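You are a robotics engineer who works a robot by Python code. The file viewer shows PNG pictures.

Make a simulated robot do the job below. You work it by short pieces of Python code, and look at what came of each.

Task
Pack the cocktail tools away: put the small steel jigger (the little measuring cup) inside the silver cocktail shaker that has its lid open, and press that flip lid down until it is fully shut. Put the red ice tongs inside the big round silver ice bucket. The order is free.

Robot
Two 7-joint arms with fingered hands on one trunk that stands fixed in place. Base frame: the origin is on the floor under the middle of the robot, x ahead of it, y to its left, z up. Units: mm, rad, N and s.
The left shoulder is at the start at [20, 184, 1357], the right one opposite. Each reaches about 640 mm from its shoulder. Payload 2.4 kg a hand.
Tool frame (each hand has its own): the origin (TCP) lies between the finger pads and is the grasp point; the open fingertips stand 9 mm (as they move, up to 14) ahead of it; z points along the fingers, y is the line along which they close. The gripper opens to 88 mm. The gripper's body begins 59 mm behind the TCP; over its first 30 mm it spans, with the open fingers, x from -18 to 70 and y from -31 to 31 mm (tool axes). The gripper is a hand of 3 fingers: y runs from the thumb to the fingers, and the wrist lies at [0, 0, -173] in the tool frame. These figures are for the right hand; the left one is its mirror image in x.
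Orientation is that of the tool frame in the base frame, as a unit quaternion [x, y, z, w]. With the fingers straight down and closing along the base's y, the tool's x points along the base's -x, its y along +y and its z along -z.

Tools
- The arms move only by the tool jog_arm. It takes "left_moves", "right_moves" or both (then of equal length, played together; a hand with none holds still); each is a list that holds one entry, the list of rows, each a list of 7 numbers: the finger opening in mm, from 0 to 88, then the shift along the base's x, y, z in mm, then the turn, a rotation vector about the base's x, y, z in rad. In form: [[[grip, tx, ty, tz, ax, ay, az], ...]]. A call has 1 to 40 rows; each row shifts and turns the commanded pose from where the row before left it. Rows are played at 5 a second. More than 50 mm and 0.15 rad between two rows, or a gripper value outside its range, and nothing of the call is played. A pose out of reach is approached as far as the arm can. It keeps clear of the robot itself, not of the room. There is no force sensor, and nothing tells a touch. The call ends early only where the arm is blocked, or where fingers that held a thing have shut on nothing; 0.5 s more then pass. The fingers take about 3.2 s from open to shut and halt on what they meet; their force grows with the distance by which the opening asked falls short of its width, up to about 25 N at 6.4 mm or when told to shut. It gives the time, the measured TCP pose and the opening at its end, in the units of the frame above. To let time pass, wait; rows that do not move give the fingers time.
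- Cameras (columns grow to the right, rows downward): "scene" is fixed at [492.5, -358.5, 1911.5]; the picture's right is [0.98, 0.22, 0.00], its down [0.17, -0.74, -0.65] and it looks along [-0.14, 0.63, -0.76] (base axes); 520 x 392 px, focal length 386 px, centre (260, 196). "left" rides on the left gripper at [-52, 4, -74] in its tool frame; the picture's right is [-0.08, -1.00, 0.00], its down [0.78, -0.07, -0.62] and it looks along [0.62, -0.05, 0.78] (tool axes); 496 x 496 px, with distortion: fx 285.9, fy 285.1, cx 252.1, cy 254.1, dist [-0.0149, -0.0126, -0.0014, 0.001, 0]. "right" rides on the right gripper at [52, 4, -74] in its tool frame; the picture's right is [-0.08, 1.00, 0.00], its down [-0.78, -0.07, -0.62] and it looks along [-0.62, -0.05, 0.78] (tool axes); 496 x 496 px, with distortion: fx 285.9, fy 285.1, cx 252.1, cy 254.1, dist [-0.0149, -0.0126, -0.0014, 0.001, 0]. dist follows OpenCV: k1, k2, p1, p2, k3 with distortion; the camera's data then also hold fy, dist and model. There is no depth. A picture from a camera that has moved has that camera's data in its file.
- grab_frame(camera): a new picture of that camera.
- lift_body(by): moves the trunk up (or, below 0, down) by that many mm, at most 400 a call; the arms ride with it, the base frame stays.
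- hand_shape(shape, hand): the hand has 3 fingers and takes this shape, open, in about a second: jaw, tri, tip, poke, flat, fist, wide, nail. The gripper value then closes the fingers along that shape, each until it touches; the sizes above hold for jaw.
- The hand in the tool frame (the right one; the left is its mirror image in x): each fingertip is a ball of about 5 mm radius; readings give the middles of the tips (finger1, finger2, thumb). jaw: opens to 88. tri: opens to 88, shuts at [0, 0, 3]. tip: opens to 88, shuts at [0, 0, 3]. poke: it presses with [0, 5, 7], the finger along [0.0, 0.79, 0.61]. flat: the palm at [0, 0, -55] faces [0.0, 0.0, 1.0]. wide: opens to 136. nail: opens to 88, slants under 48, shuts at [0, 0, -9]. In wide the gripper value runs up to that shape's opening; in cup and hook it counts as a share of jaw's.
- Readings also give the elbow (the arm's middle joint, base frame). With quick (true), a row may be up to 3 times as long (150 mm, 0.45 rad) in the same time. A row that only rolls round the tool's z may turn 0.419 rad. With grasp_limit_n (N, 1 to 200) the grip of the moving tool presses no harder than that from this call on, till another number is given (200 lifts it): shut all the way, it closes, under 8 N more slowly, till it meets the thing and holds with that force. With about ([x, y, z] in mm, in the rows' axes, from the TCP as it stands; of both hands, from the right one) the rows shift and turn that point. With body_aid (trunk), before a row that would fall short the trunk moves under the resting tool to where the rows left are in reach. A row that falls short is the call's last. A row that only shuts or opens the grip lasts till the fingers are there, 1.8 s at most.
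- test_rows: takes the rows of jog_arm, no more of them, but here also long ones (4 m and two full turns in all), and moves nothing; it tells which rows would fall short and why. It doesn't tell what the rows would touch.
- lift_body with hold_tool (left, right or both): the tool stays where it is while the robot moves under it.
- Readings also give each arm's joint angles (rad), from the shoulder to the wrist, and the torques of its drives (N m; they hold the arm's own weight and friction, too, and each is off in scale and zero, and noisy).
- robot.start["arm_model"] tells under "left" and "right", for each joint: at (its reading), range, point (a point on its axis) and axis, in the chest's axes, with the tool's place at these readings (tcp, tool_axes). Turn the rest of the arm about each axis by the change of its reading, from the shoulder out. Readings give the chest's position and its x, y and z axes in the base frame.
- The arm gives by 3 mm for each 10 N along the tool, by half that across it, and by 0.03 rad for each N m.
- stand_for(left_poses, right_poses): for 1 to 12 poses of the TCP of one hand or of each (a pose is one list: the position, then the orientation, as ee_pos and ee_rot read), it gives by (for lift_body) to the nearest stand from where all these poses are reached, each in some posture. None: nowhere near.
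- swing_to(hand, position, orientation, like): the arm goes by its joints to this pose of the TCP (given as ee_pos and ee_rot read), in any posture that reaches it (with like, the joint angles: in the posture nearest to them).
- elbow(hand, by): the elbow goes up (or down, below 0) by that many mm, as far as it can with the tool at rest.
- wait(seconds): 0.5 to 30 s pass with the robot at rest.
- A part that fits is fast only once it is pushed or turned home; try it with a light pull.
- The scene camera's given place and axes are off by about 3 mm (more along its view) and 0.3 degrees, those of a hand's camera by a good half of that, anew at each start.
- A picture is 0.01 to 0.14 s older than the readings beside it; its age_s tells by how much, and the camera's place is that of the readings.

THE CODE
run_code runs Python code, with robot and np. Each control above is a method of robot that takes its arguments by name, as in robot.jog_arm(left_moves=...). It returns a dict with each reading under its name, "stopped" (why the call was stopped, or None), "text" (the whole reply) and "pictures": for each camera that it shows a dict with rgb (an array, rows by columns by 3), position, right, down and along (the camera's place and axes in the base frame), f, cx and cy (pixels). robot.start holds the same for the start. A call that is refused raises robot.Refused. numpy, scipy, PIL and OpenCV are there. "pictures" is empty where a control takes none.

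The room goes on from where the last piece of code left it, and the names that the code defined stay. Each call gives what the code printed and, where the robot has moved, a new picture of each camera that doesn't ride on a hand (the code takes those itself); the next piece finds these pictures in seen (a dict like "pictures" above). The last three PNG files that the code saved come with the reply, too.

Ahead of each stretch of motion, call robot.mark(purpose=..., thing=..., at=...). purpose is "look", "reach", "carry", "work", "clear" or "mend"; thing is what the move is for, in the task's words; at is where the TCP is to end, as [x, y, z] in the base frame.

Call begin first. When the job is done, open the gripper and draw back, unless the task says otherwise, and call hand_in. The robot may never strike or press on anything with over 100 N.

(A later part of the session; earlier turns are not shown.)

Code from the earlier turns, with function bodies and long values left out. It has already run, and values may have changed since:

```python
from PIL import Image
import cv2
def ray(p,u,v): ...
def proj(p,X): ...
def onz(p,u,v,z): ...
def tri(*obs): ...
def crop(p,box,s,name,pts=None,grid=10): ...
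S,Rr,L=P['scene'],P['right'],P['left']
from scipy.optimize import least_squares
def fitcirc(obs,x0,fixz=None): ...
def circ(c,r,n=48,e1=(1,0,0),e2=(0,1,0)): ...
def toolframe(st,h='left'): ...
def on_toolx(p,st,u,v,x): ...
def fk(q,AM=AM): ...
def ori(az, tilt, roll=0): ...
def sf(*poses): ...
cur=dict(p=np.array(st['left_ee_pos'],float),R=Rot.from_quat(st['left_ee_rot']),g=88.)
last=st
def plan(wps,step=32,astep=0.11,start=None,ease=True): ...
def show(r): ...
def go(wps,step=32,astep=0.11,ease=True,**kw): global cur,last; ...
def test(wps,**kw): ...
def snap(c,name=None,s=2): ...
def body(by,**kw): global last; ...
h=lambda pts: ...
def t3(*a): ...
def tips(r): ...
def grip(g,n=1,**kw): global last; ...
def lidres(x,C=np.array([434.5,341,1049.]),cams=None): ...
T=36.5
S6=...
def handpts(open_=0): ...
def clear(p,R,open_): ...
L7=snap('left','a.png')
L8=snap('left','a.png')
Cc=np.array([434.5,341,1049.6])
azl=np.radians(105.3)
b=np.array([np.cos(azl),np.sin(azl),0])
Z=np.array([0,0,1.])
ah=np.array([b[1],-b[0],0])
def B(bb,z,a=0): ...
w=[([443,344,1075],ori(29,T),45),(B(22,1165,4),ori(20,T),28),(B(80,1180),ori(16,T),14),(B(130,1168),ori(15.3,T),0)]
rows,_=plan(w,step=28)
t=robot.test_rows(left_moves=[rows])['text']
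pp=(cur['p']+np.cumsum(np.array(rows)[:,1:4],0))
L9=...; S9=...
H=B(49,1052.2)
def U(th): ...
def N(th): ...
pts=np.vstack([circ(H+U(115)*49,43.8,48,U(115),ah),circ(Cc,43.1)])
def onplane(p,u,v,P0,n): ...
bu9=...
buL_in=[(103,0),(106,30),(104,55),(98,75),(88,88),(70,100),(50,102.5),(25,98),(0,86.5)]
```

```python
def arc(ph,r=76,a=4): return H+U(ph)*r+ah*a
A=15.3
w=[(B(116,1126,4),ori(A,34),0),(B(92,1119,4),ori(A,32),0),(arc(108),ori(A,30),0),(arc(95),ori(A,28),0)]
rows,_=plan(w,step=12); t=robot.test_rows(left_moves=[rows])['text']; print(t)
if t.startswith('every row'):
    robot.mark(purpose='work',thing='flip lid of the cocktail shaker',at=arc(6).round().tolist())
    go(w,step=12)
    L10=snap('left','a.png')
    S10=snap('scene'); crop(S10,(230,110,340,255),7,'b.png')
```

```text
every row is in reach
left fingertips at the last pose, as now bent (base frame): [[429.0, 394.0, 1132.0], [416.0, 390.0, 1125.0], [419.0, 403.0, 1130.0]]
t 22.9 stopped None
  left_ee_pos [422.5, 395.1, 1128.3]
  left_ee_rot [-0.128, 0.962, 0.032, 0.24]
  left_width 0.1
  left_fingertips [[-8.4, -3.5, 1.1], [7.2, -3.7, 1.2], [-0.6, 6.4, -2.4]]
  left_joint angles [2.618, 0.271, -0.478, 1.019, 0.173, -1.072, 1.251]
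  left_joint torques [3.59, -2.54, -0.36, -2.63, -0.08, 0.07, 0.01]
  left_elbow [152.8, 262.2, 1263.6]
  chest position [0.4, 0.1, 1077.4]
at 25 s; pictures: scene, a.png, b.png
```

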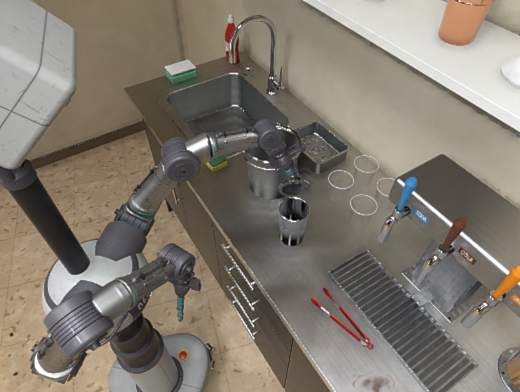

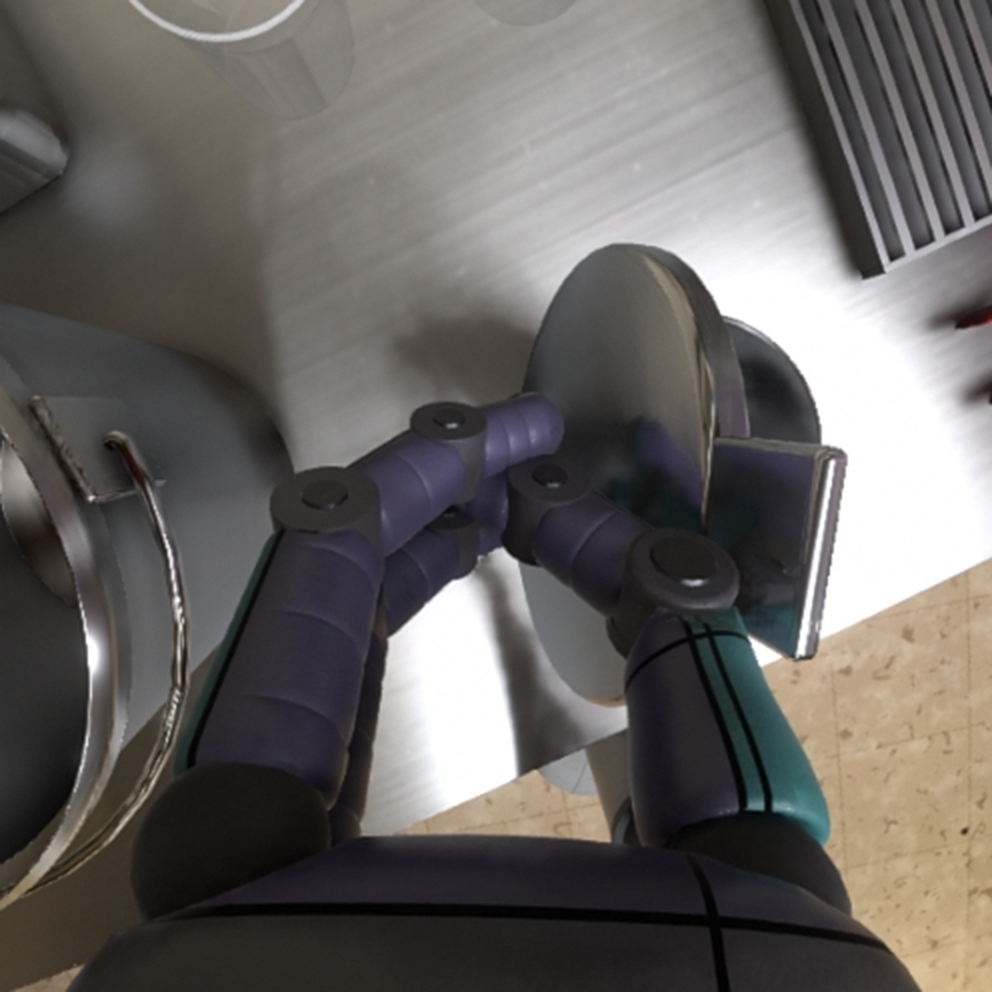

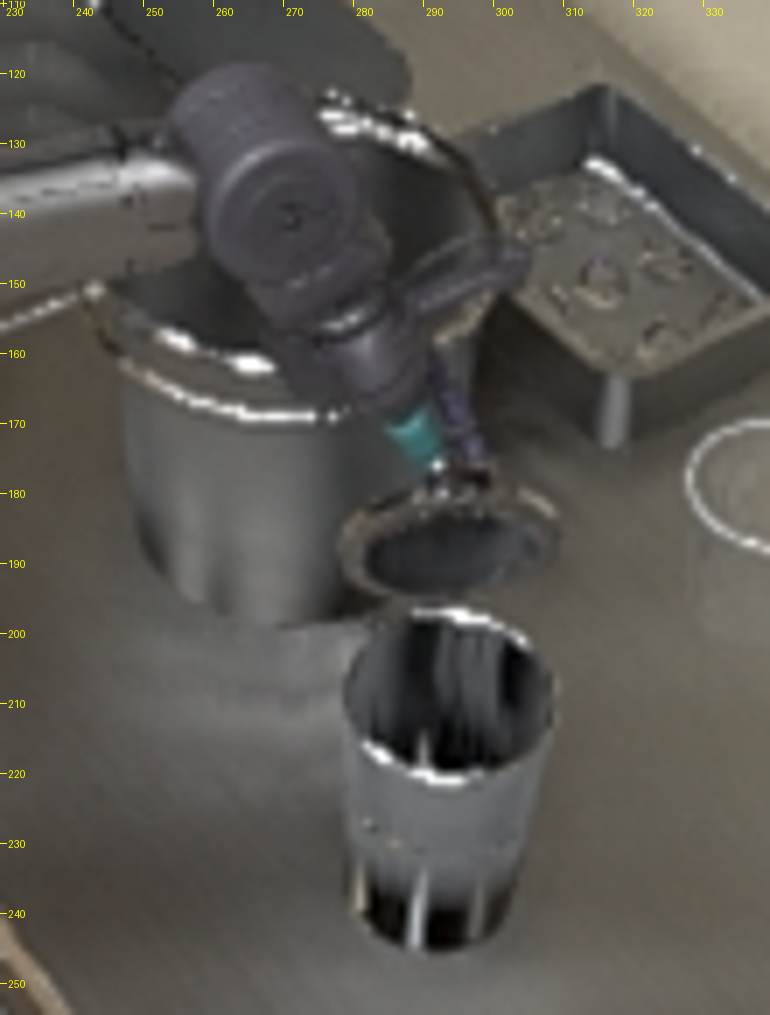

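```python
w=[(arc(ph),ori(A,10+18*(ph-11)/84),0) for ph in (80,65,50,35,22,11)]
rows,_=plan(w,step=12); t=robot.test_rows(left_moves=[rows])['text']; print(t)
if t.startswith('every row'):
    go(w,step=12)
    print(tips(last))
    L11=snap('left','a.png')
    S11=snap('scene'); crop(S11,(260,170,330,255),11,'b.png')
```

```text
every row is in reach
left fingertips at the last pose, as now bent (base frame): [[453.0, 315.0, 1066.0], [437.0, 311.0, 1063.0], [442.0, 320.0, 1069.0]]
!! t: 30.3
left_ee_pos: [442.7, 316.8, 1070.2]
left_ee_rot: [-0.132, 0.987, 0.013, 0.089]
left_width: 20.5
left_shape: jaw
left_fingertips: [[-8.0, -0.1, 2.7], [7.2, -3.7, 1.2], [0.4, -31.2, 2.1]]
left_joint angles: [2.332, 0.147, -0.4, 0.803, 0.211, -1.358, 1.447]
left_joint torques: [2.06, -0.7, -0.06, -0.32, 0.03, -0.39, -0.04]
left_elbow: [204.9, 232.3, 1225.2]
right_ee_pos: [224.8, 18.1, 1034.1]
right_ee_rot: [-0.001, 1.0, 0.001, 0.001]
right_width: 88.1
right_shape: jaw
right_fingertips: [[8.0, 49.1, 3.9], [-7.6, 49.6, 3.4], [0.1, -50.0, 3.2]]
right_joint angles: [2.674, 0.04, 1.038, 1.868, -0.473, -1.105, -0.361]
right_joint torques: [3.84, 2.24, 1.18, -1.86, 0.0, -0.02, 0.0]
right_elbow: [140.1, -170.7, 1281.4]
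left joints allow a turn about the tool's z of: [4.887, -1.745]
trunk travel left (down, up): [-291.0, 539.0]
chest position: [-0.9, -0.7, 1076.6]
chest axes: [[1.0, 0.0, 0.0003], [0.0, 1.0, 0.0002], [-0.0003, -0.0002, 1.0]]
t 30.3 stopped None
  left_ee_pos [442.7, 316.8, 1070.2]
  left_ee_rot [-0.132, 0.987, 0.013, 0.089]
  left_width 20.5
  left_fingertips [[-8.0, -0.1, 2.7], [7.2, -3.7, 1.2], [0.4, -31.2, 2.1]]
  left_joint angles [2.332, 0.147, -0.4, 0.803, 0.211, -1.358, 1.447]
  left_joint torques [2.06, -0.7, -0.06, -0.32, 0.03, -0.39, -0.04]
  left_elbow [204.9, 232.3, 1225.2]
  chest position [-0.9, -0.7, 1076.6]
[[ 450.8  318.9 1069. ]
 [ 437.   311.4 1067.7]
 [ 450.9  286.7 1068. ]]
at 31 s; pictures: scene, a.png, b.png
```

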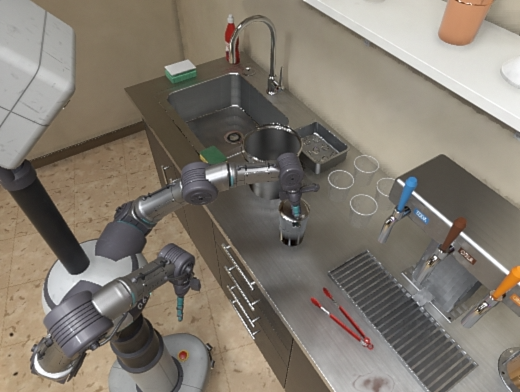

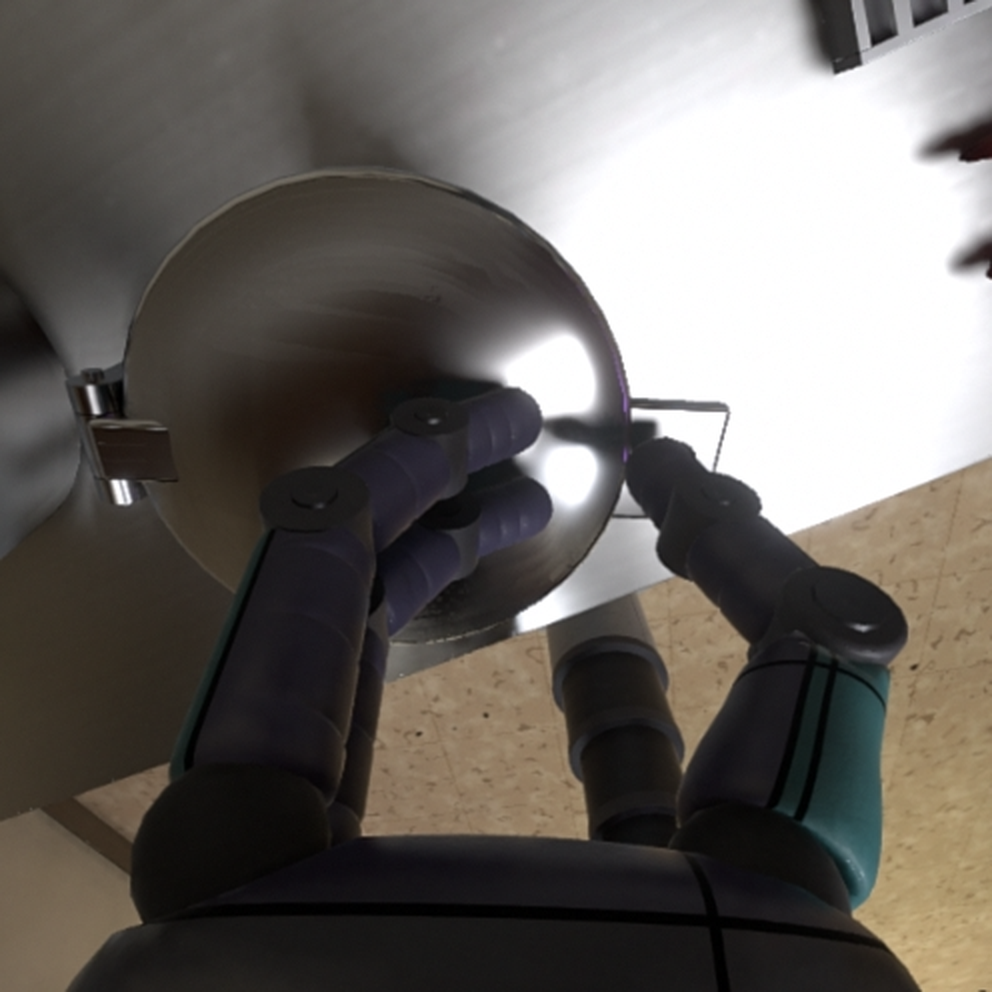

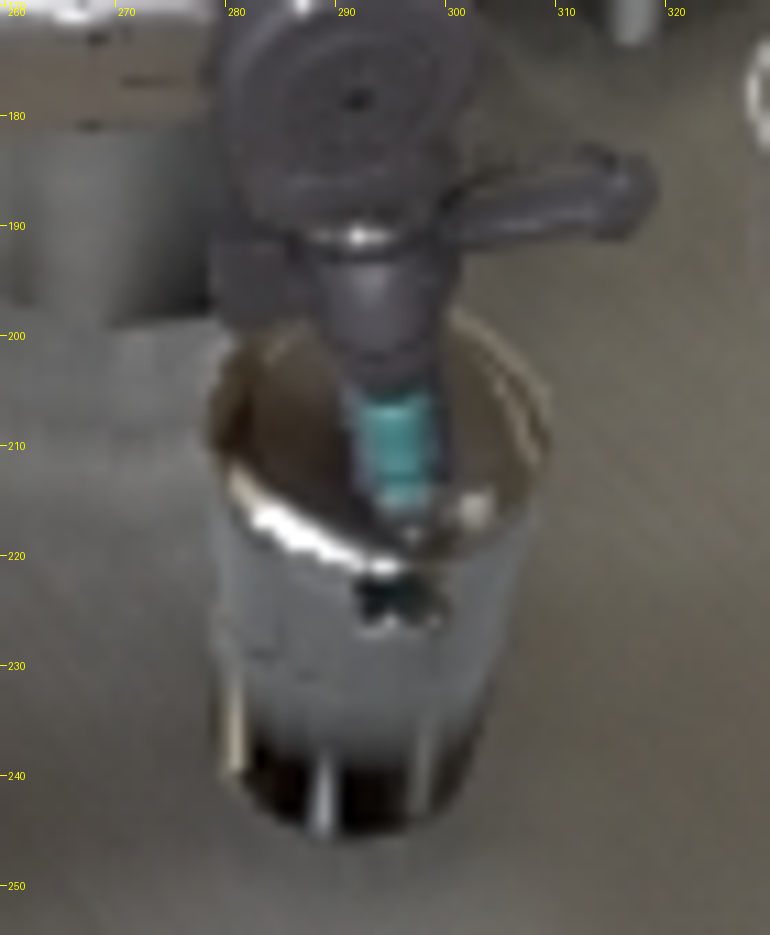

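```python
r=robot.grab_frame(camera='left'); print(r['text'][:600])
print('pin far',t3((L7,194,358),(L11,91,371)),t3((L8,181,356),(L11,91,371)))
for z in (1050,1053,1056): print(z,onz(L11,45.5,185.5,z).round(1),onz(L11,61,251,z).round(1))
pts=np.vstack([circ([434.5,341,1056],45.5,72),circ(Cc,45.5,72)])
crop(L11,(20,70,380,335),3,'a.png',pts)
crop(L11,(25,170,105,265),10,'b.png')
```

```text
taken
pin far (array([ 434.5,  384.6, 1060.3]), [1.8, 1.8]) (array([ 434.1,  385.2, 1059.8]), [2.1, 2.1])
1050 [ 429.5  388.4 1050. ] [ 403.7  381.8 1050. ]
1053 [ 431.   386.7 1053. ] [ 405.9  380.3 1053. ]
1056 [ 432.5  384.9 1056. ] [ 408.1  378.7 1056. ]
at 31 s; pictures: a.png, b.png
```

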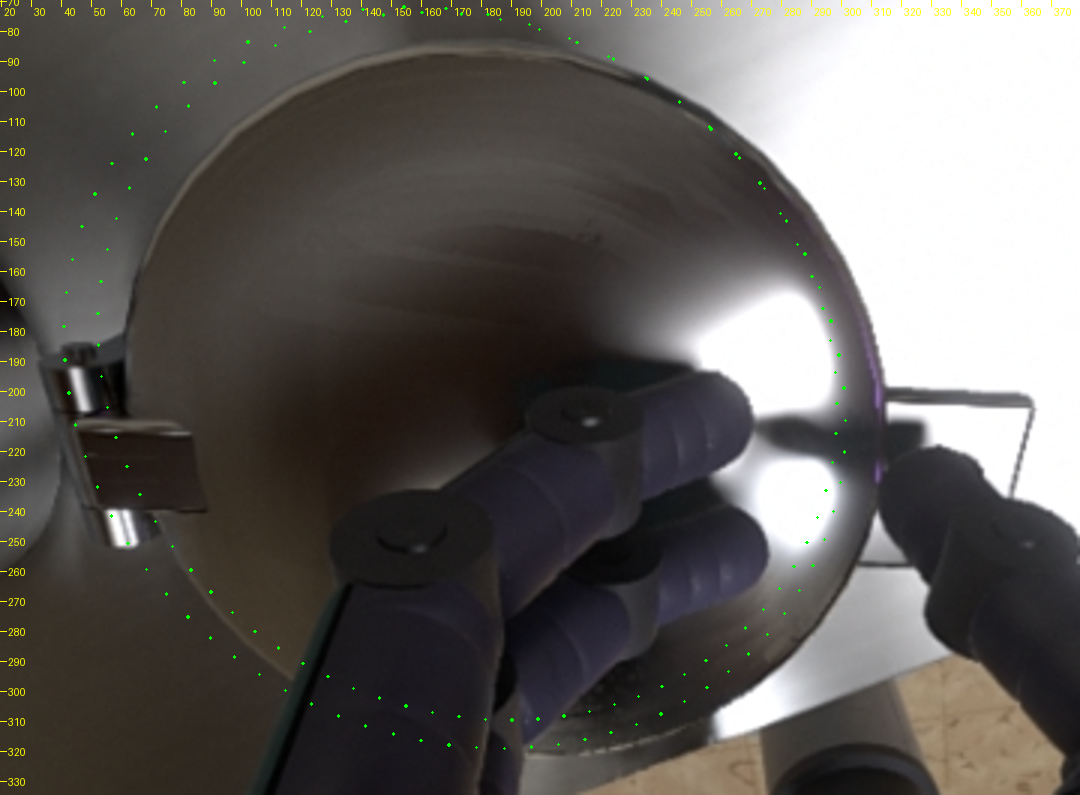

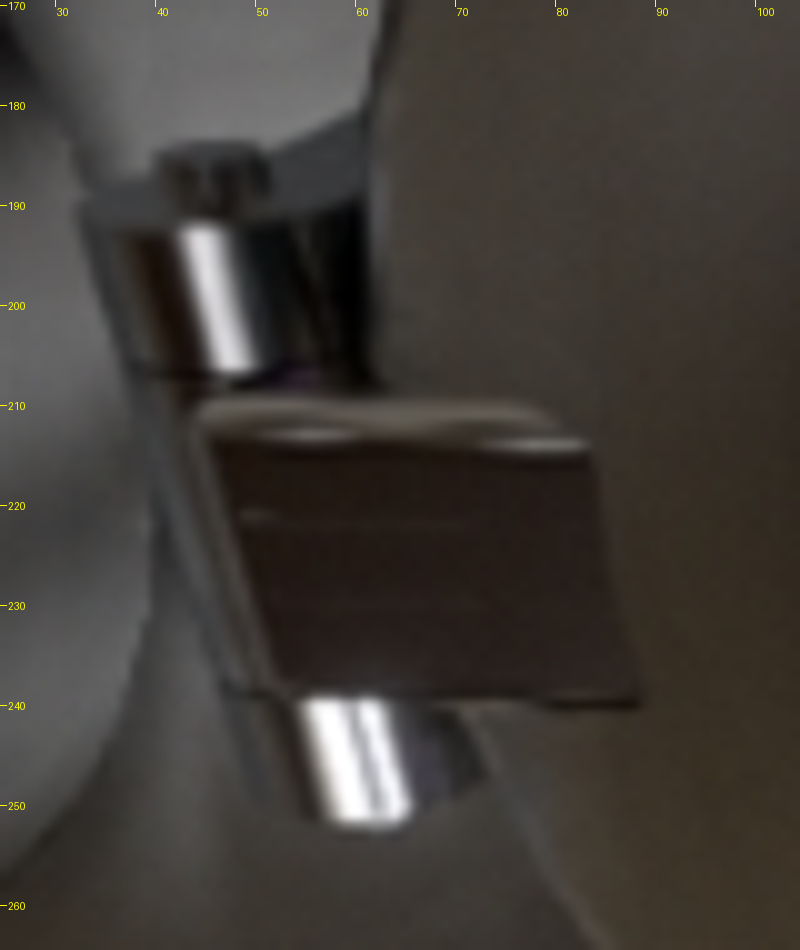

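```python
ims=[]
for p in (S,S9,S10,S11):
    crop(p,(272,190,316,252),8,'t.png'); ims.append(np.array(Image.open('t.png')))
import os; os.remove('t.png')
Image.fromarray(np.hstack(ims)).save('a.png')
def shift(p0,p1,box):
    g=lambda p:cv2.cvtColor(p['rgb'],cv2.COLOR_RGB2GRAY).astype(np.float32)
    a=g(p0)[box[1]:box[3],box[0]:box[2]];M=np.array([[1,0,box[0]],[0,1,box[1]]],np.float32)
    cc,M=cv2.findTransformECC(a,g(p1),M,cv2.MOTION_TRANSLATION,(3,100,1e-6),None,1);return round(cc,3),(M[:,2]-box[:2]).round(2)
for p in (S6,S9,S10,S11): print(shift(S,p,(277,238,305,250)))
lid11=[(61.5,185),(67,152),(85,123),(112,101),(145,87.5),(175,84),(210,87),(245,101),(275,124),(298,155),(311,185),(314.5,215),(310,245),(295,277),(270,303),(235,318),(200,321),(115,295),(90,273),(75,247)]
for z in (1053,1056,1059): print(fitcirc([(L11,lid11)],[434,338,z,44],fixz=z))
sh9=[(418,191),(445,198),(463,217),(470.5,245),(466,275),(450,297),(420,305.5),(395,302.5),(385,203),(400,194)]
print('rim L9',fitcirc([(L9,sh9)],[434,338,1049.6,43],fixz=1049.6))
print('rim L8',fitcirc([(L8,h([(497,249),(380,275),(280,340),(620,280),(720,370),(770,480),(700,735),(600,802),(480,824),(380,805),(310,762)]))],[434,338,1049.6,43],fixz=1049.6))
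crop(L10,(250,110,440,360),4,'b.png',circ(Cc,43.1,96))
```

```text
(0.999, array([-0.01, -0.  ]))
(0.984, array([ 0.03, -0.14]))
(0.984, array([ 0.02, -0.1 ]))
(0.938, array([-0.02,  0.23]))
(array([ 432.6,  335.2, 1053. ,   46.5]), array([-0.3,  0.2,  0.1, -0.1, -0.1, -0.1,  0.2,  0.2,  0.1, -0.2, -0. ,
       -0.2, -0.2,  0.1,  0.8,  0.1, -1. ,  0.2,  0.6, -0.4]))
(array([ 434. ,  335. , 1060.6,   45.1]), array([-0.3,  0.2,  0.1, -0.1, -0.1, -0.1,  0.2,  0.2,  0.1, -0.2, -0. ,
       -0.2, -0.2,  0.1,  0.7,  0.1, -0.9,  0.2,  0.6, -0.4]))
(array([ 435.4,  334.8, 1072.8,   43.7]), array([-0.3,  0.2,  0.1, -0.1, -0.1, -0.1,  0.2,  0.2,  0.1, -0.2, -0. ,
       -0.2, -0.2,  0.1,  0.7,  0.1, -0.9,  0.2,  0.6, -0.4]))
rim L9 (array([ 435.1,  340.1, 1049.6,   44.3]), array([ 0.2,  0.4, -0.4, -1.2,  0.3,  1.7, -0.9, -0.2, -0.2,  0.3]))
rim L8 (array([ 435.5,  340.3, 1049.6,   43. ]), array([ 0.3, -0.3,  0.1,  0.3, -0.4, -0.2,  0.3, -0. , -0.1,  0.2, -0.2]))
at 31 s; pictures: a.png, b.png
```

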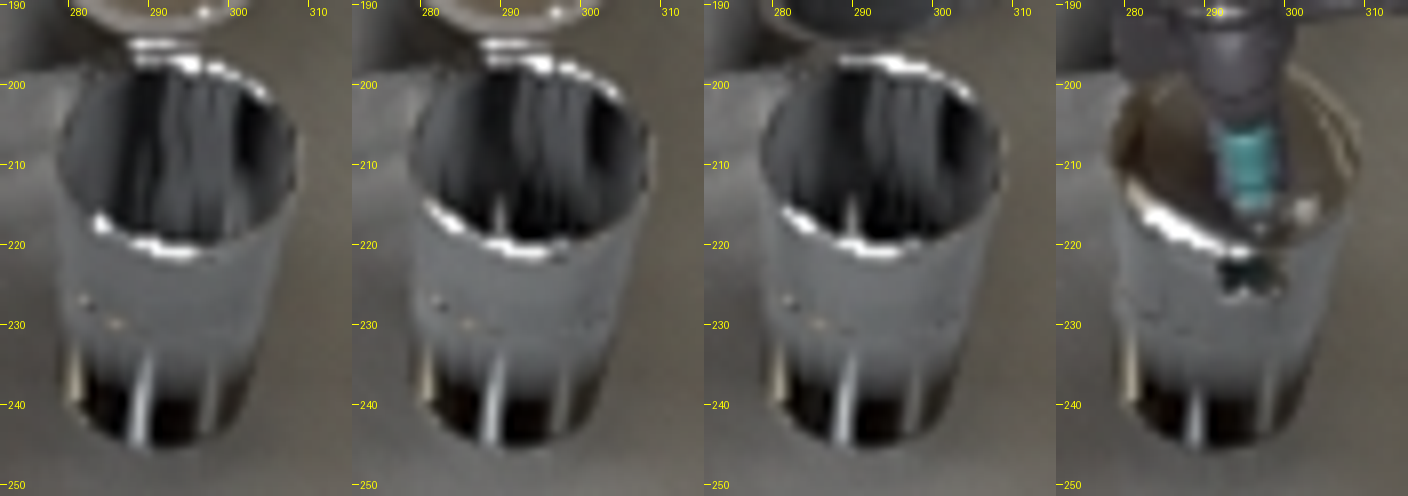

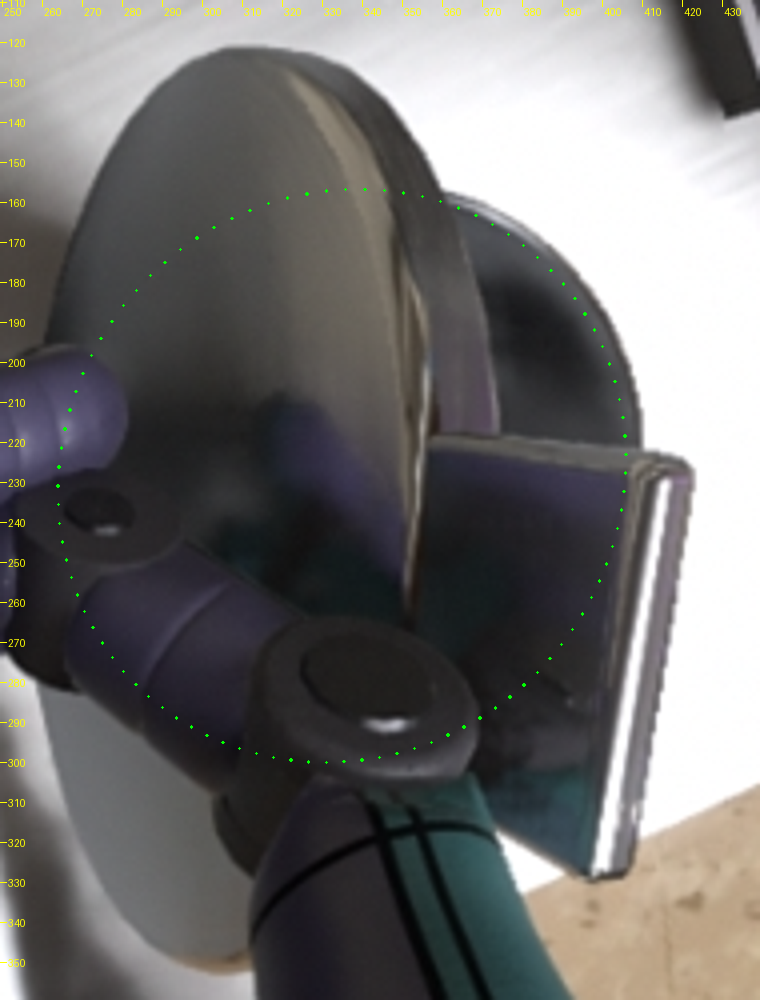

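```python
def edge_pts(p,c,r,angs,w=5):
    from scipy.ndimage import map_coordinates,gaussian_filter1d
    g=np.log(p['rgb'].astype(float).mean(2)+8);out=[]
    c2=proj(p,np.array(c))[0]
    for a in angs:
        q=proj(p,np.array(c)+r*np.array([np.cos(a),np.sin(a),0]))[0];d=(q-c2)/np.linalg.norm(q-c2)
        s=np.arange(-w,w+.01,.1);v=map_coordinates(g,[q[1]+s*d[1],q[0]+s*d[0]],order=3);gr=np.abs(gaussian_filter1d(v,5,order=1));k=gr.argmax()
        if gr[k]>0.006: out.append(tuple(q+s[k]*d))
    return out
def fit3(p,pts,r,x0):
    def res(x):
        n=np.array([x[3],x[4],1.]);o_=[]
        for u,v in pts: o_.append(np.linalg.norm(onplane(p,u,v,x[:3],n)-x[:3])-r)
        return o_
    s=least_squares(res,list(x0)+[0,0],loss='soft_l1',f_scale=0.15);n=np.array([s.x[3],s.x[4],1]);return s.x[:3].round(1),'open deg',np.degrees(n@b).round(1),'side',np.degrees(n@ah).round(1),np.median(np.abs(s.fun)).round(2),len(pts)
e=edge_pts(L11,[434,335,1056],45.1,np.radians(np.arange(0,360,4)),3)
for r_ in (44.5,45.5): print(fit3(L11,e,r_,[434,335,1056]))
for z in (1052,1056,1060,1064):
    q=[onz(L11,u,v,z)-Cc for u,v in [(314.5,202.5),(363.5,205.5),(307,257),(327,258)]]
    print(z,[(round(x@b,1),round(x@ah,1)) for x in q])
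for rr in (105,110,115):
    q=[onplane(L9,u,v,H+U(115)*rr,U(115))-H for u,v in [(348,211.5)]]; print(rr,[(round(x@N(115),1),round(x@ah,1)) for x in q])
for th in (70,75,80):
    q=[onplane(L10,u,v,H+N(th)*2,N(th))-H for u,v in [(357,222),(417,226),(400,329)]]; print(th,[(round(x@U(th),1),round(x@ah,1)) for x in q])
```

```text
(array([ 434.7,  334.2, 1056.6]), 'open deg', np.float64(-2.8), 'side', np.float64(-0.2), np.float64(0.07), 79)
(array([ 433.7,  334.3, 1054.5]), 'open deg', np.float64(-2.8), 'side', np.float64(-0.2), np.float64(0.08), 79)
1052 [(np.float64(-50.1), np.float64(9.4)), (np.float64(-68.3), np.float64(9.7)), (np.float64(-51.3), np.float64(-13.2)), (np.float64(-59.4), np.float64(-13.1))]
1056 [(np.float64(-49.0), np.float64(10.6)), (np.float64(-66.5), np.float64(10.9)), (np.float64(-50.1), np.float64(-11.1)), (np.float64(-57.9), np.float64(-11.0))]
1060 [(np.float64(-47.9), np.float64(11.8)), (np.float64(-64.7), np.float64(12.1)), (np.float64(-49.0), np.float64(-9.0)), (np.float64(-56.5), np.float64(-8.8))]
1064 [(np.float64(-46.8), np.float64(13.0)), (np.float64(-62.9), np.float64(13.3)), (np.float64(-47.9), np.float64(-6.9)), (np.float64(-55.1), np.float64(-6.7))]
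105 [(np.float64(-0.2), np.float64(11.1))]
110 [(np.float64(-0.5), np.float64(10.4))]
115 [(np.float64(-0.9), np.float64(9.8))]
70 [(np.float64(84.0), np.float64(10.1)), (np.float64(104.3), np.float64(11.0)), (np.float64(104.8), np.float64(-15.6))]
75 [(np.float64(93.3), np.float64(10.5)), (np.float64(112.4), np.float64(11.4)), (np.float64(112.8), np.float64(-11.1))]
80 [(np.float64(105.9), np.float64(11.1)), (np.float64(122.9), np.float64(11.9)), (np.float64(123.2), np.float64(-5.8))]
at 31 s; pictures: none, as the robot has not moved
```

```python
go([(cur['p']+np.array([0.3,5,-0.5]),cur['R'],0),(cur['p']+np.array([0.3,6.8,-2.5]),cur['R'],0)],step=3)
print(tips(last))
L12=snap('left','a.png')
S12=snap('scene'); crop(S12,(260,170,330,255),11,'b.png')
```

```text
t 32.9 stopped None
  left_ee_pos [443.6, 323.9, 1064.5]
  left_ee_rot [-0.133, 0.987, 0.012, 0.087]
  left_width 0.0
  left_fingertips [[-8.5, -12.0, -4.1], [7.8, -11.4, -3.9], [0.2, 16.6, -13.0]]
  left_joint angles [2.32, 0.164, -0.401, 0.796, 0.208, -1.353, 1.433]
  left_joint torques [4.88, -1.38, -0.73, -2.52, -0.11, 0.11, -0.03]
  left_elbow [205.3, 235.5, 1218.2]
  chest position [0.1, -0.9, 1077.4]
[[ 454.2  314.4 1070. ]
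 [ 438.6  310.7 1067. ]
 [ 436.8  339.2 1077.3]]
at 33 s; pictures: scene, a.png, b.png
```

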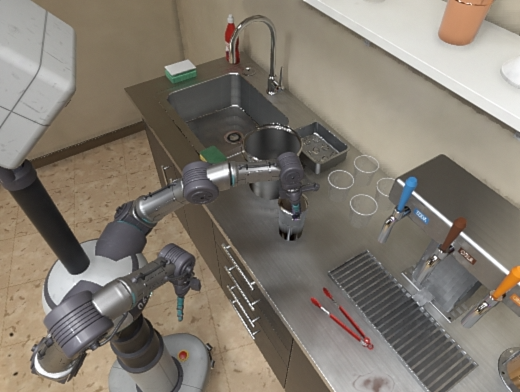

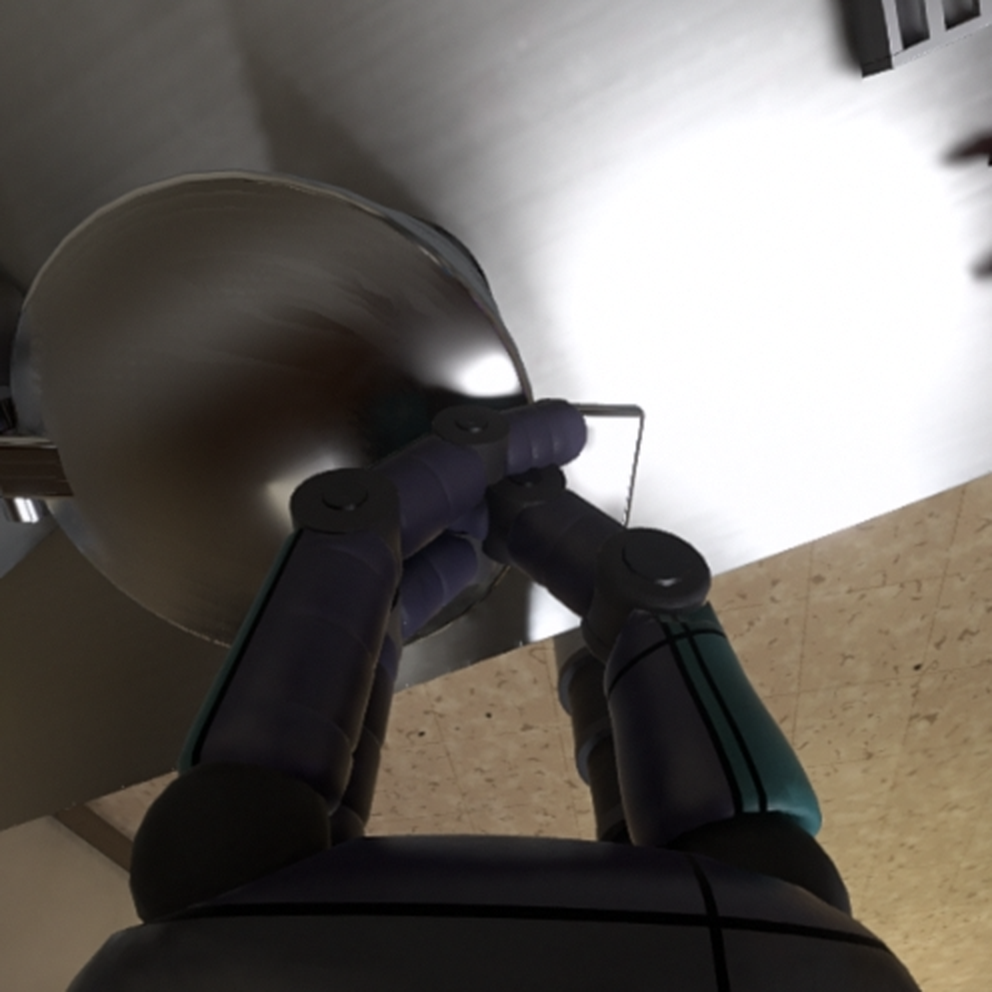

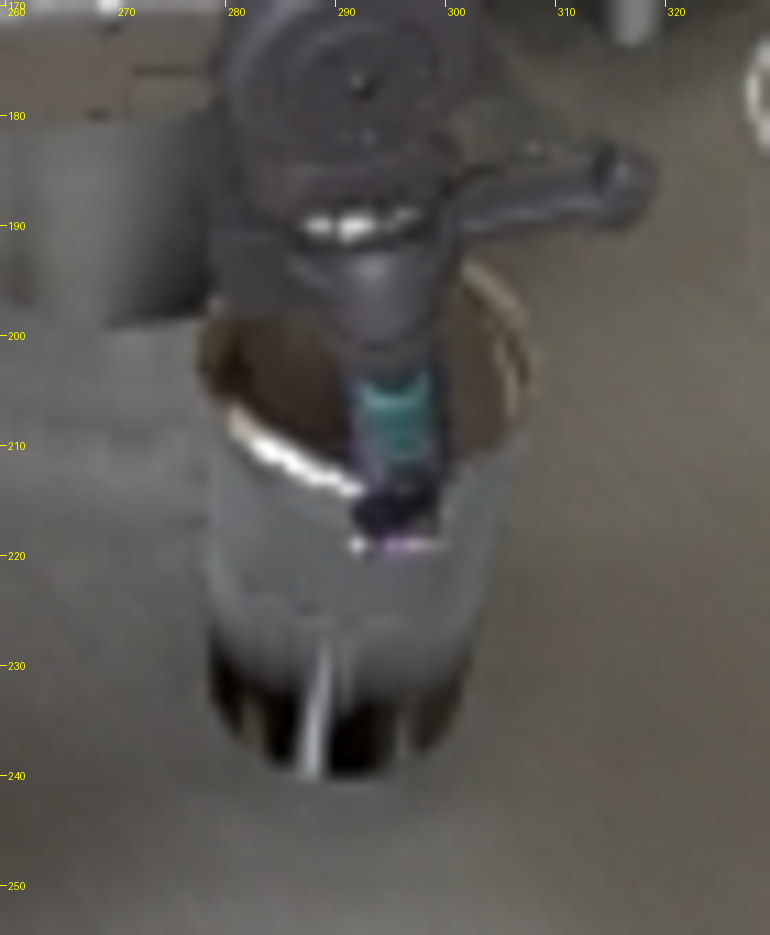

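```python
l12=h([(12,370),(25,295),(70,232),(130,190),(210,171),(300,178),(380,208),(450,270),(500,330),(532,398),(490,592),(420,635),(225,643),(130,603),(60,533)])
c12=fitcirc([(L12,l12)],[430,358,1056,45],fixz=1056);print(c12)
e=edge_pts(L12,[c12[0][0],c12[0][1],1056],c12[0][3],np.radians(np.arange(0,360,4)),3)
for r_ in (44.5,45.5): print(fit3(L12,e,r_,[430,358,1056]))
crop(L12,(0,70,340,335),3,'a.png',circ([c12[0][0],c12[0][1],1056],c12[0][3],90))
crop(L12,(230,180,340,300),8,'b.png')
for p,pts in ((S,[(280,240),(284,243.7),(291,245.5),(298,244),(302,240)]),(S12,[(279,234),(283,238.5),(290.5,240.3),(297,238.7),(301.3,234)])):
    print(fitcirc([(p,pts)],[430,350,910,38],fixz=910))
print(last['text'])
```

```text
(array([ 427.6,  359.7, 1055.5,   45. ]), array([-0.7, -0.3, -0.4, -0.1, -0. ,  0.2,  0.6, -0.4,  0. ,  0.5,  0.5,
       -1.1, -0.8,  1.3,  0.8]))
(array([ 427.9,  359.6, 1056.4]), 'open deg', np.float64(0.0), 'side', np.float64(0.7), np.float64(0.12), 73)
(array([ 426.8,  360.1, 1054.4]), 'open deg', np.float64(0.0), 'side', np.float64(0.7), np.float64(0.13), 73)
(array([433.7, 341.3, 910.5,  38.8]), array([-0. ,  0.2, -0.3,  0.2, -0.1]))
(array([428.1, 358.5, 909.7,  37.7]), array([-0.3,  0.6, -0.3, -0.1,  0.1]))
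t: 32.9
left_ee_pos: [443.6, 323.9, 1064.5]
left_ee_rot: [-0.133, 0.987, 0.012, 0.087]
left_width: 0.0
left_shape: jaw
left_fingertips: [[-8.5, -12.0, -4.1], [7.8, -11.4, -3.9], [0.2, 16.6, -13.0]]
left_joint angles: [2.32, 0.164, -0.401, 0.796, 0.208, -1.353, 1.433]
left_joint torques: [4.88, -1.38, -0.73, -2.52, -0.11, 0.11, -0.03]
left_elbow: [205.3, 235.5, 1218.2]
right_ee_pos: [225.3, 18.4, 1034.1]
right_ee_rot: [-0.001, 1.0, 0.001, 0.0]
right_width: 88.1
right_shape: jaw
right_fingertips: [[8.0, 49.1, 3.9], [-7.6, 49.6, 3.4], [0.1, -50.0, 3.2]]
right_joint angles: [2.676, 0.04, 1.04, 1.868, -0.473, -1.105, -0.361]
right_joint torques: [4.43, 2.58, 1.16, -1.67, -0.05, 0.06, 0.01]
right_elbow: [140.3, -173.6, 1284.6]
left joints allow a turn about the tool's z of: [4.712, -1.745]
trunk travel left (down, up): [-291.0, 539.0]
chest position: [0.1, -0.9, 1077.4]
chest axes: [[1.0, 0.0002, -0.0003], [-0.0002, 1.0, -0.0001], [0.0003, 0.0001, 1.0]]
at 33 s; pictures: a.png, b.png
```

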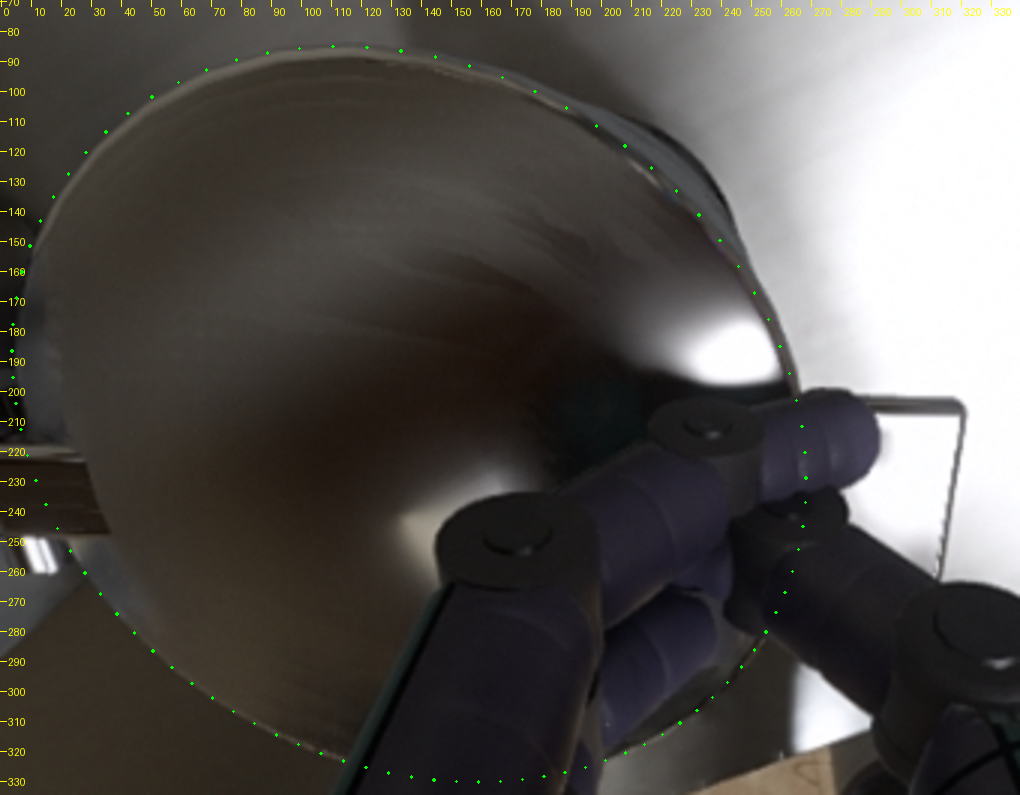

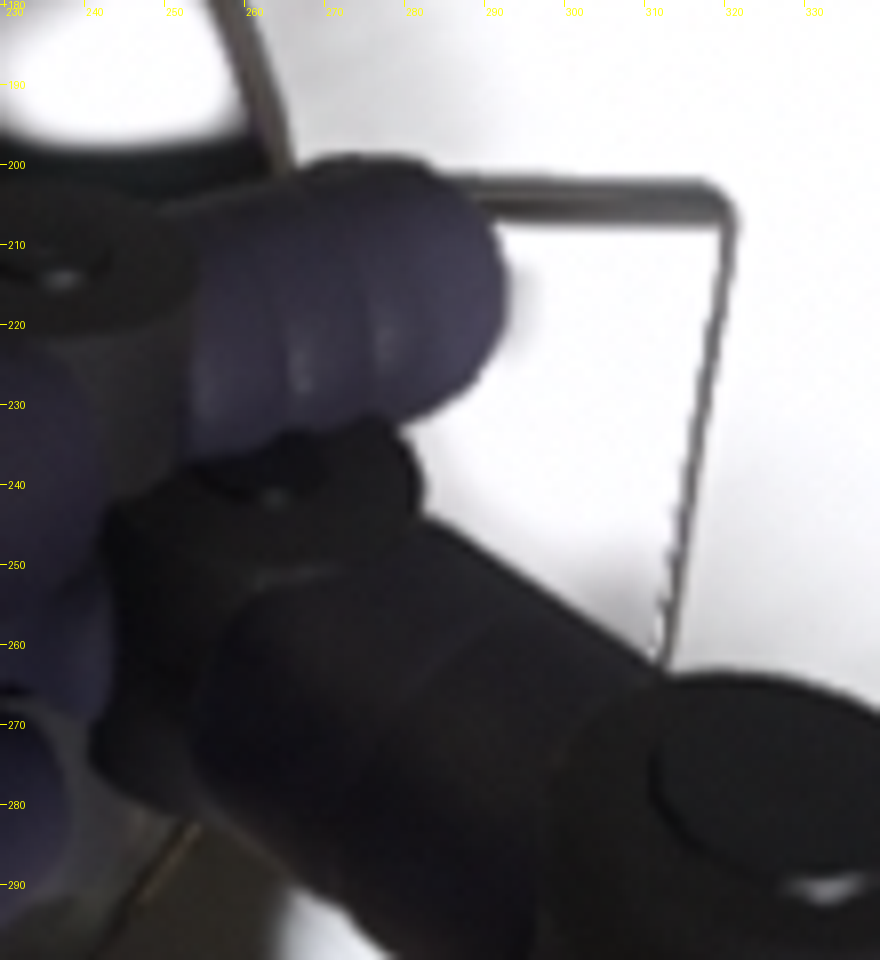

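```python
AZ,TT=-36,55
G=np.array([588,118.6,926.5])
w1=[([446,320,1095],ori(13,13),0),([478,262,1104],ori(-2,26),24)]
w2=[([525,190,1070],ori(-22,44),50),([570,131.5,990],ori(AZ,TT),70)]
test(w1+w2+[(G,ori(AZ,TT),66)])
robot.mark(purpose='clear',thing='flip lid of the cocktail shaker',at=[478,262,1104])
go(w1,step=30,ease=False)
L13=snap('left','a.png')
S13=snap('scene'); crop(S13,(260,170,330,255),11,'b.png')
```

```text
16 every row is in reach
left fingertips at the last pose, as now bent (base frame): [[588.0, 112.0, 932.0], [580.0, 117.0, 920.0], [589.0, 127.0, 928.0]]
t 34.9 stopped None
  left_ee_pos [474.6, 262.0, 1102.5]
  left_ee_rot [0.017, 0.975, -0.004, 0.224]
  left_width 4.8
  left_fingertips [[-7.5, 6.7, 2.6], [7.5, 7.3, 3.1], [0.9, -7.3, 1.0]]
  left_joint angles [2.491, 0.073, -0.265, 1.007, 0.25, -1.058, 1.227]
  left_joint torques [4.13, -0.47, -0.39, -2.8, -0.03, 0.06, 0.01]
  left_elbow [184.8, 209.4, 1252.8]
  chest position [-0.0, -1.1, 1077.5]
at 35 s; pictures: scene, a.png, b.png
```

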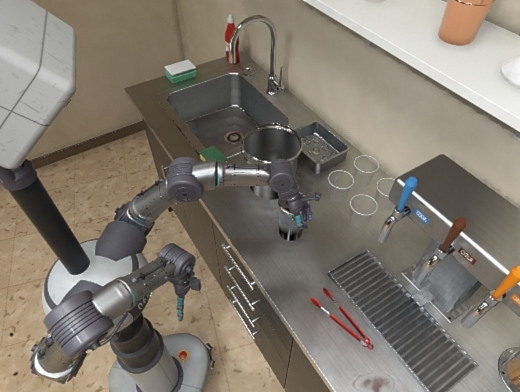

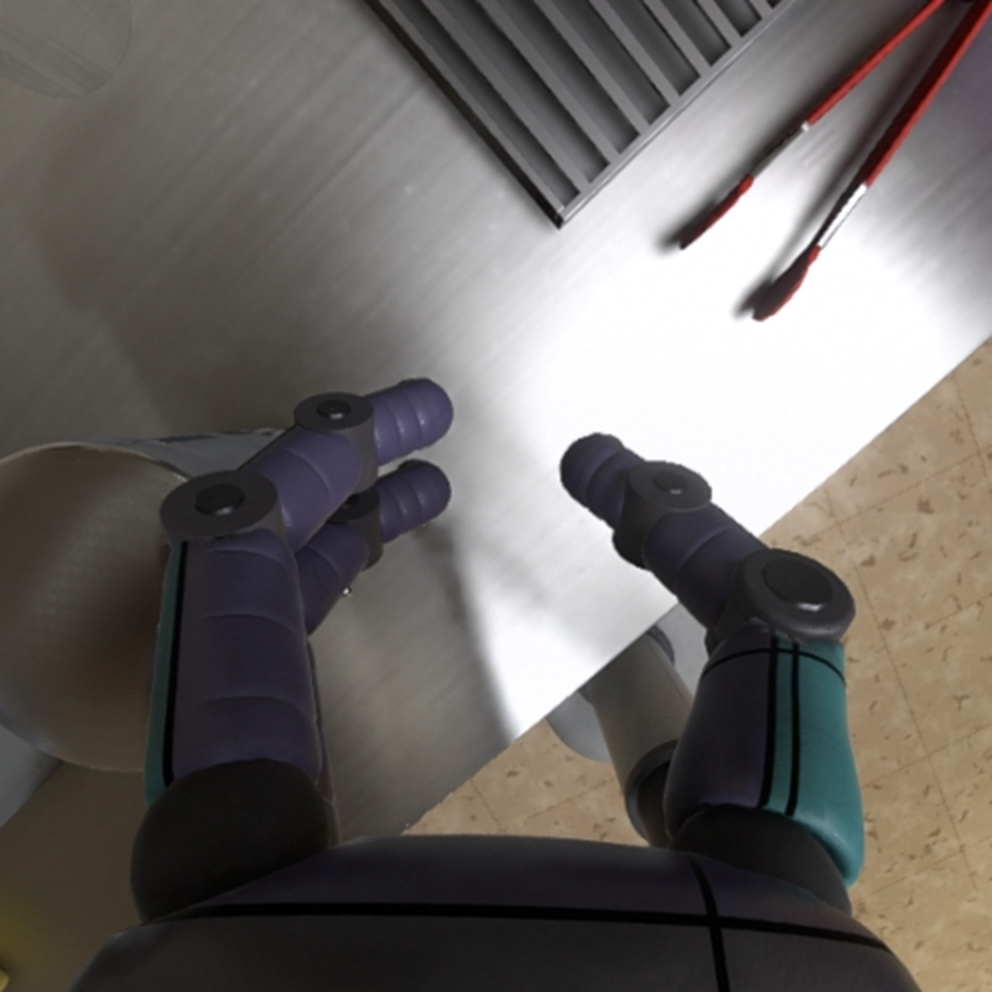

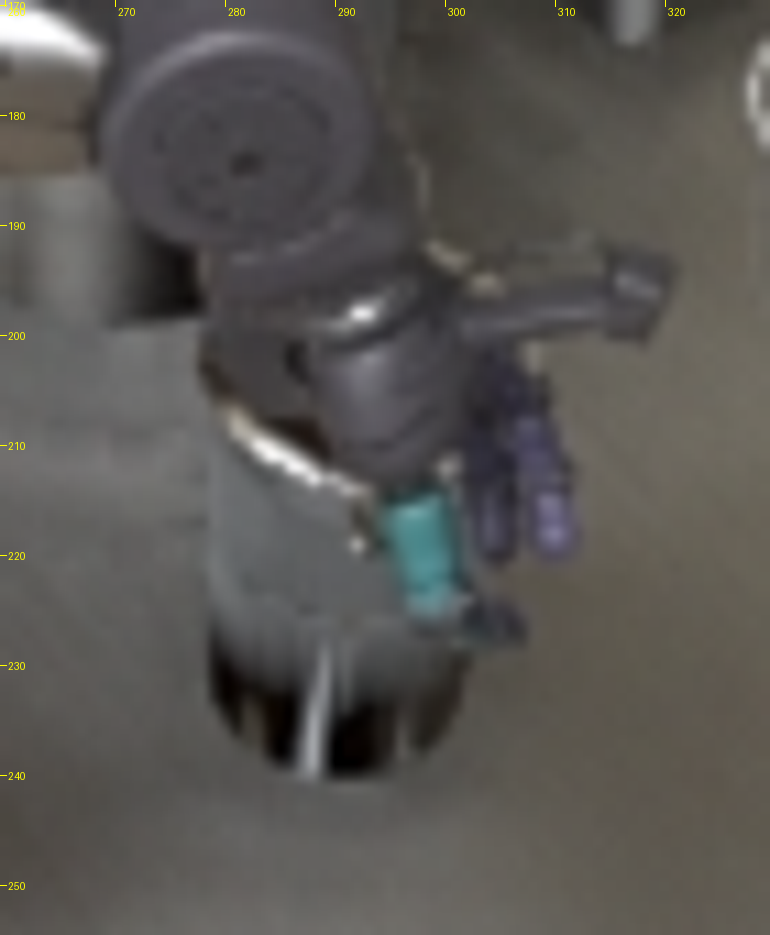

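```python
robot.mark(purpose='reach',thing='red ice tongs',at=G.tolist())
go(w2,step=28)
L14=snap('left','a.png')
S14=snap('scene'); crop(S14,(240,170,390,360),5,'b.png')
R14=snap('right','c.png')
```

```text
t 37.8 stopped None
  left_ee_pos [569.0, 131.5, 989.5]
  left_ee_rot [0.274, 0.844, -0.142, 0.439]
  left_width 68.1
  left_fingertips [[-6.9, 40.2, 4.2], [8.1, 39.8, 4.2], [0.2, -40.9, 3.1]]
  left_joint angles [2.002, 0.283, 0.457, 0.937, 0.365, -0.44, 0.415]
  left_joint torques [6.17, -0.13, 0.67, -2.03, 0.01, 0.12, 0.0]
  left_elbow [239.4, 239.9, 1152.0]
  chest position [-0.0, -1.0, 1077.5]
at 38 s; pictures: scene, a.png, b.png, c.png
```

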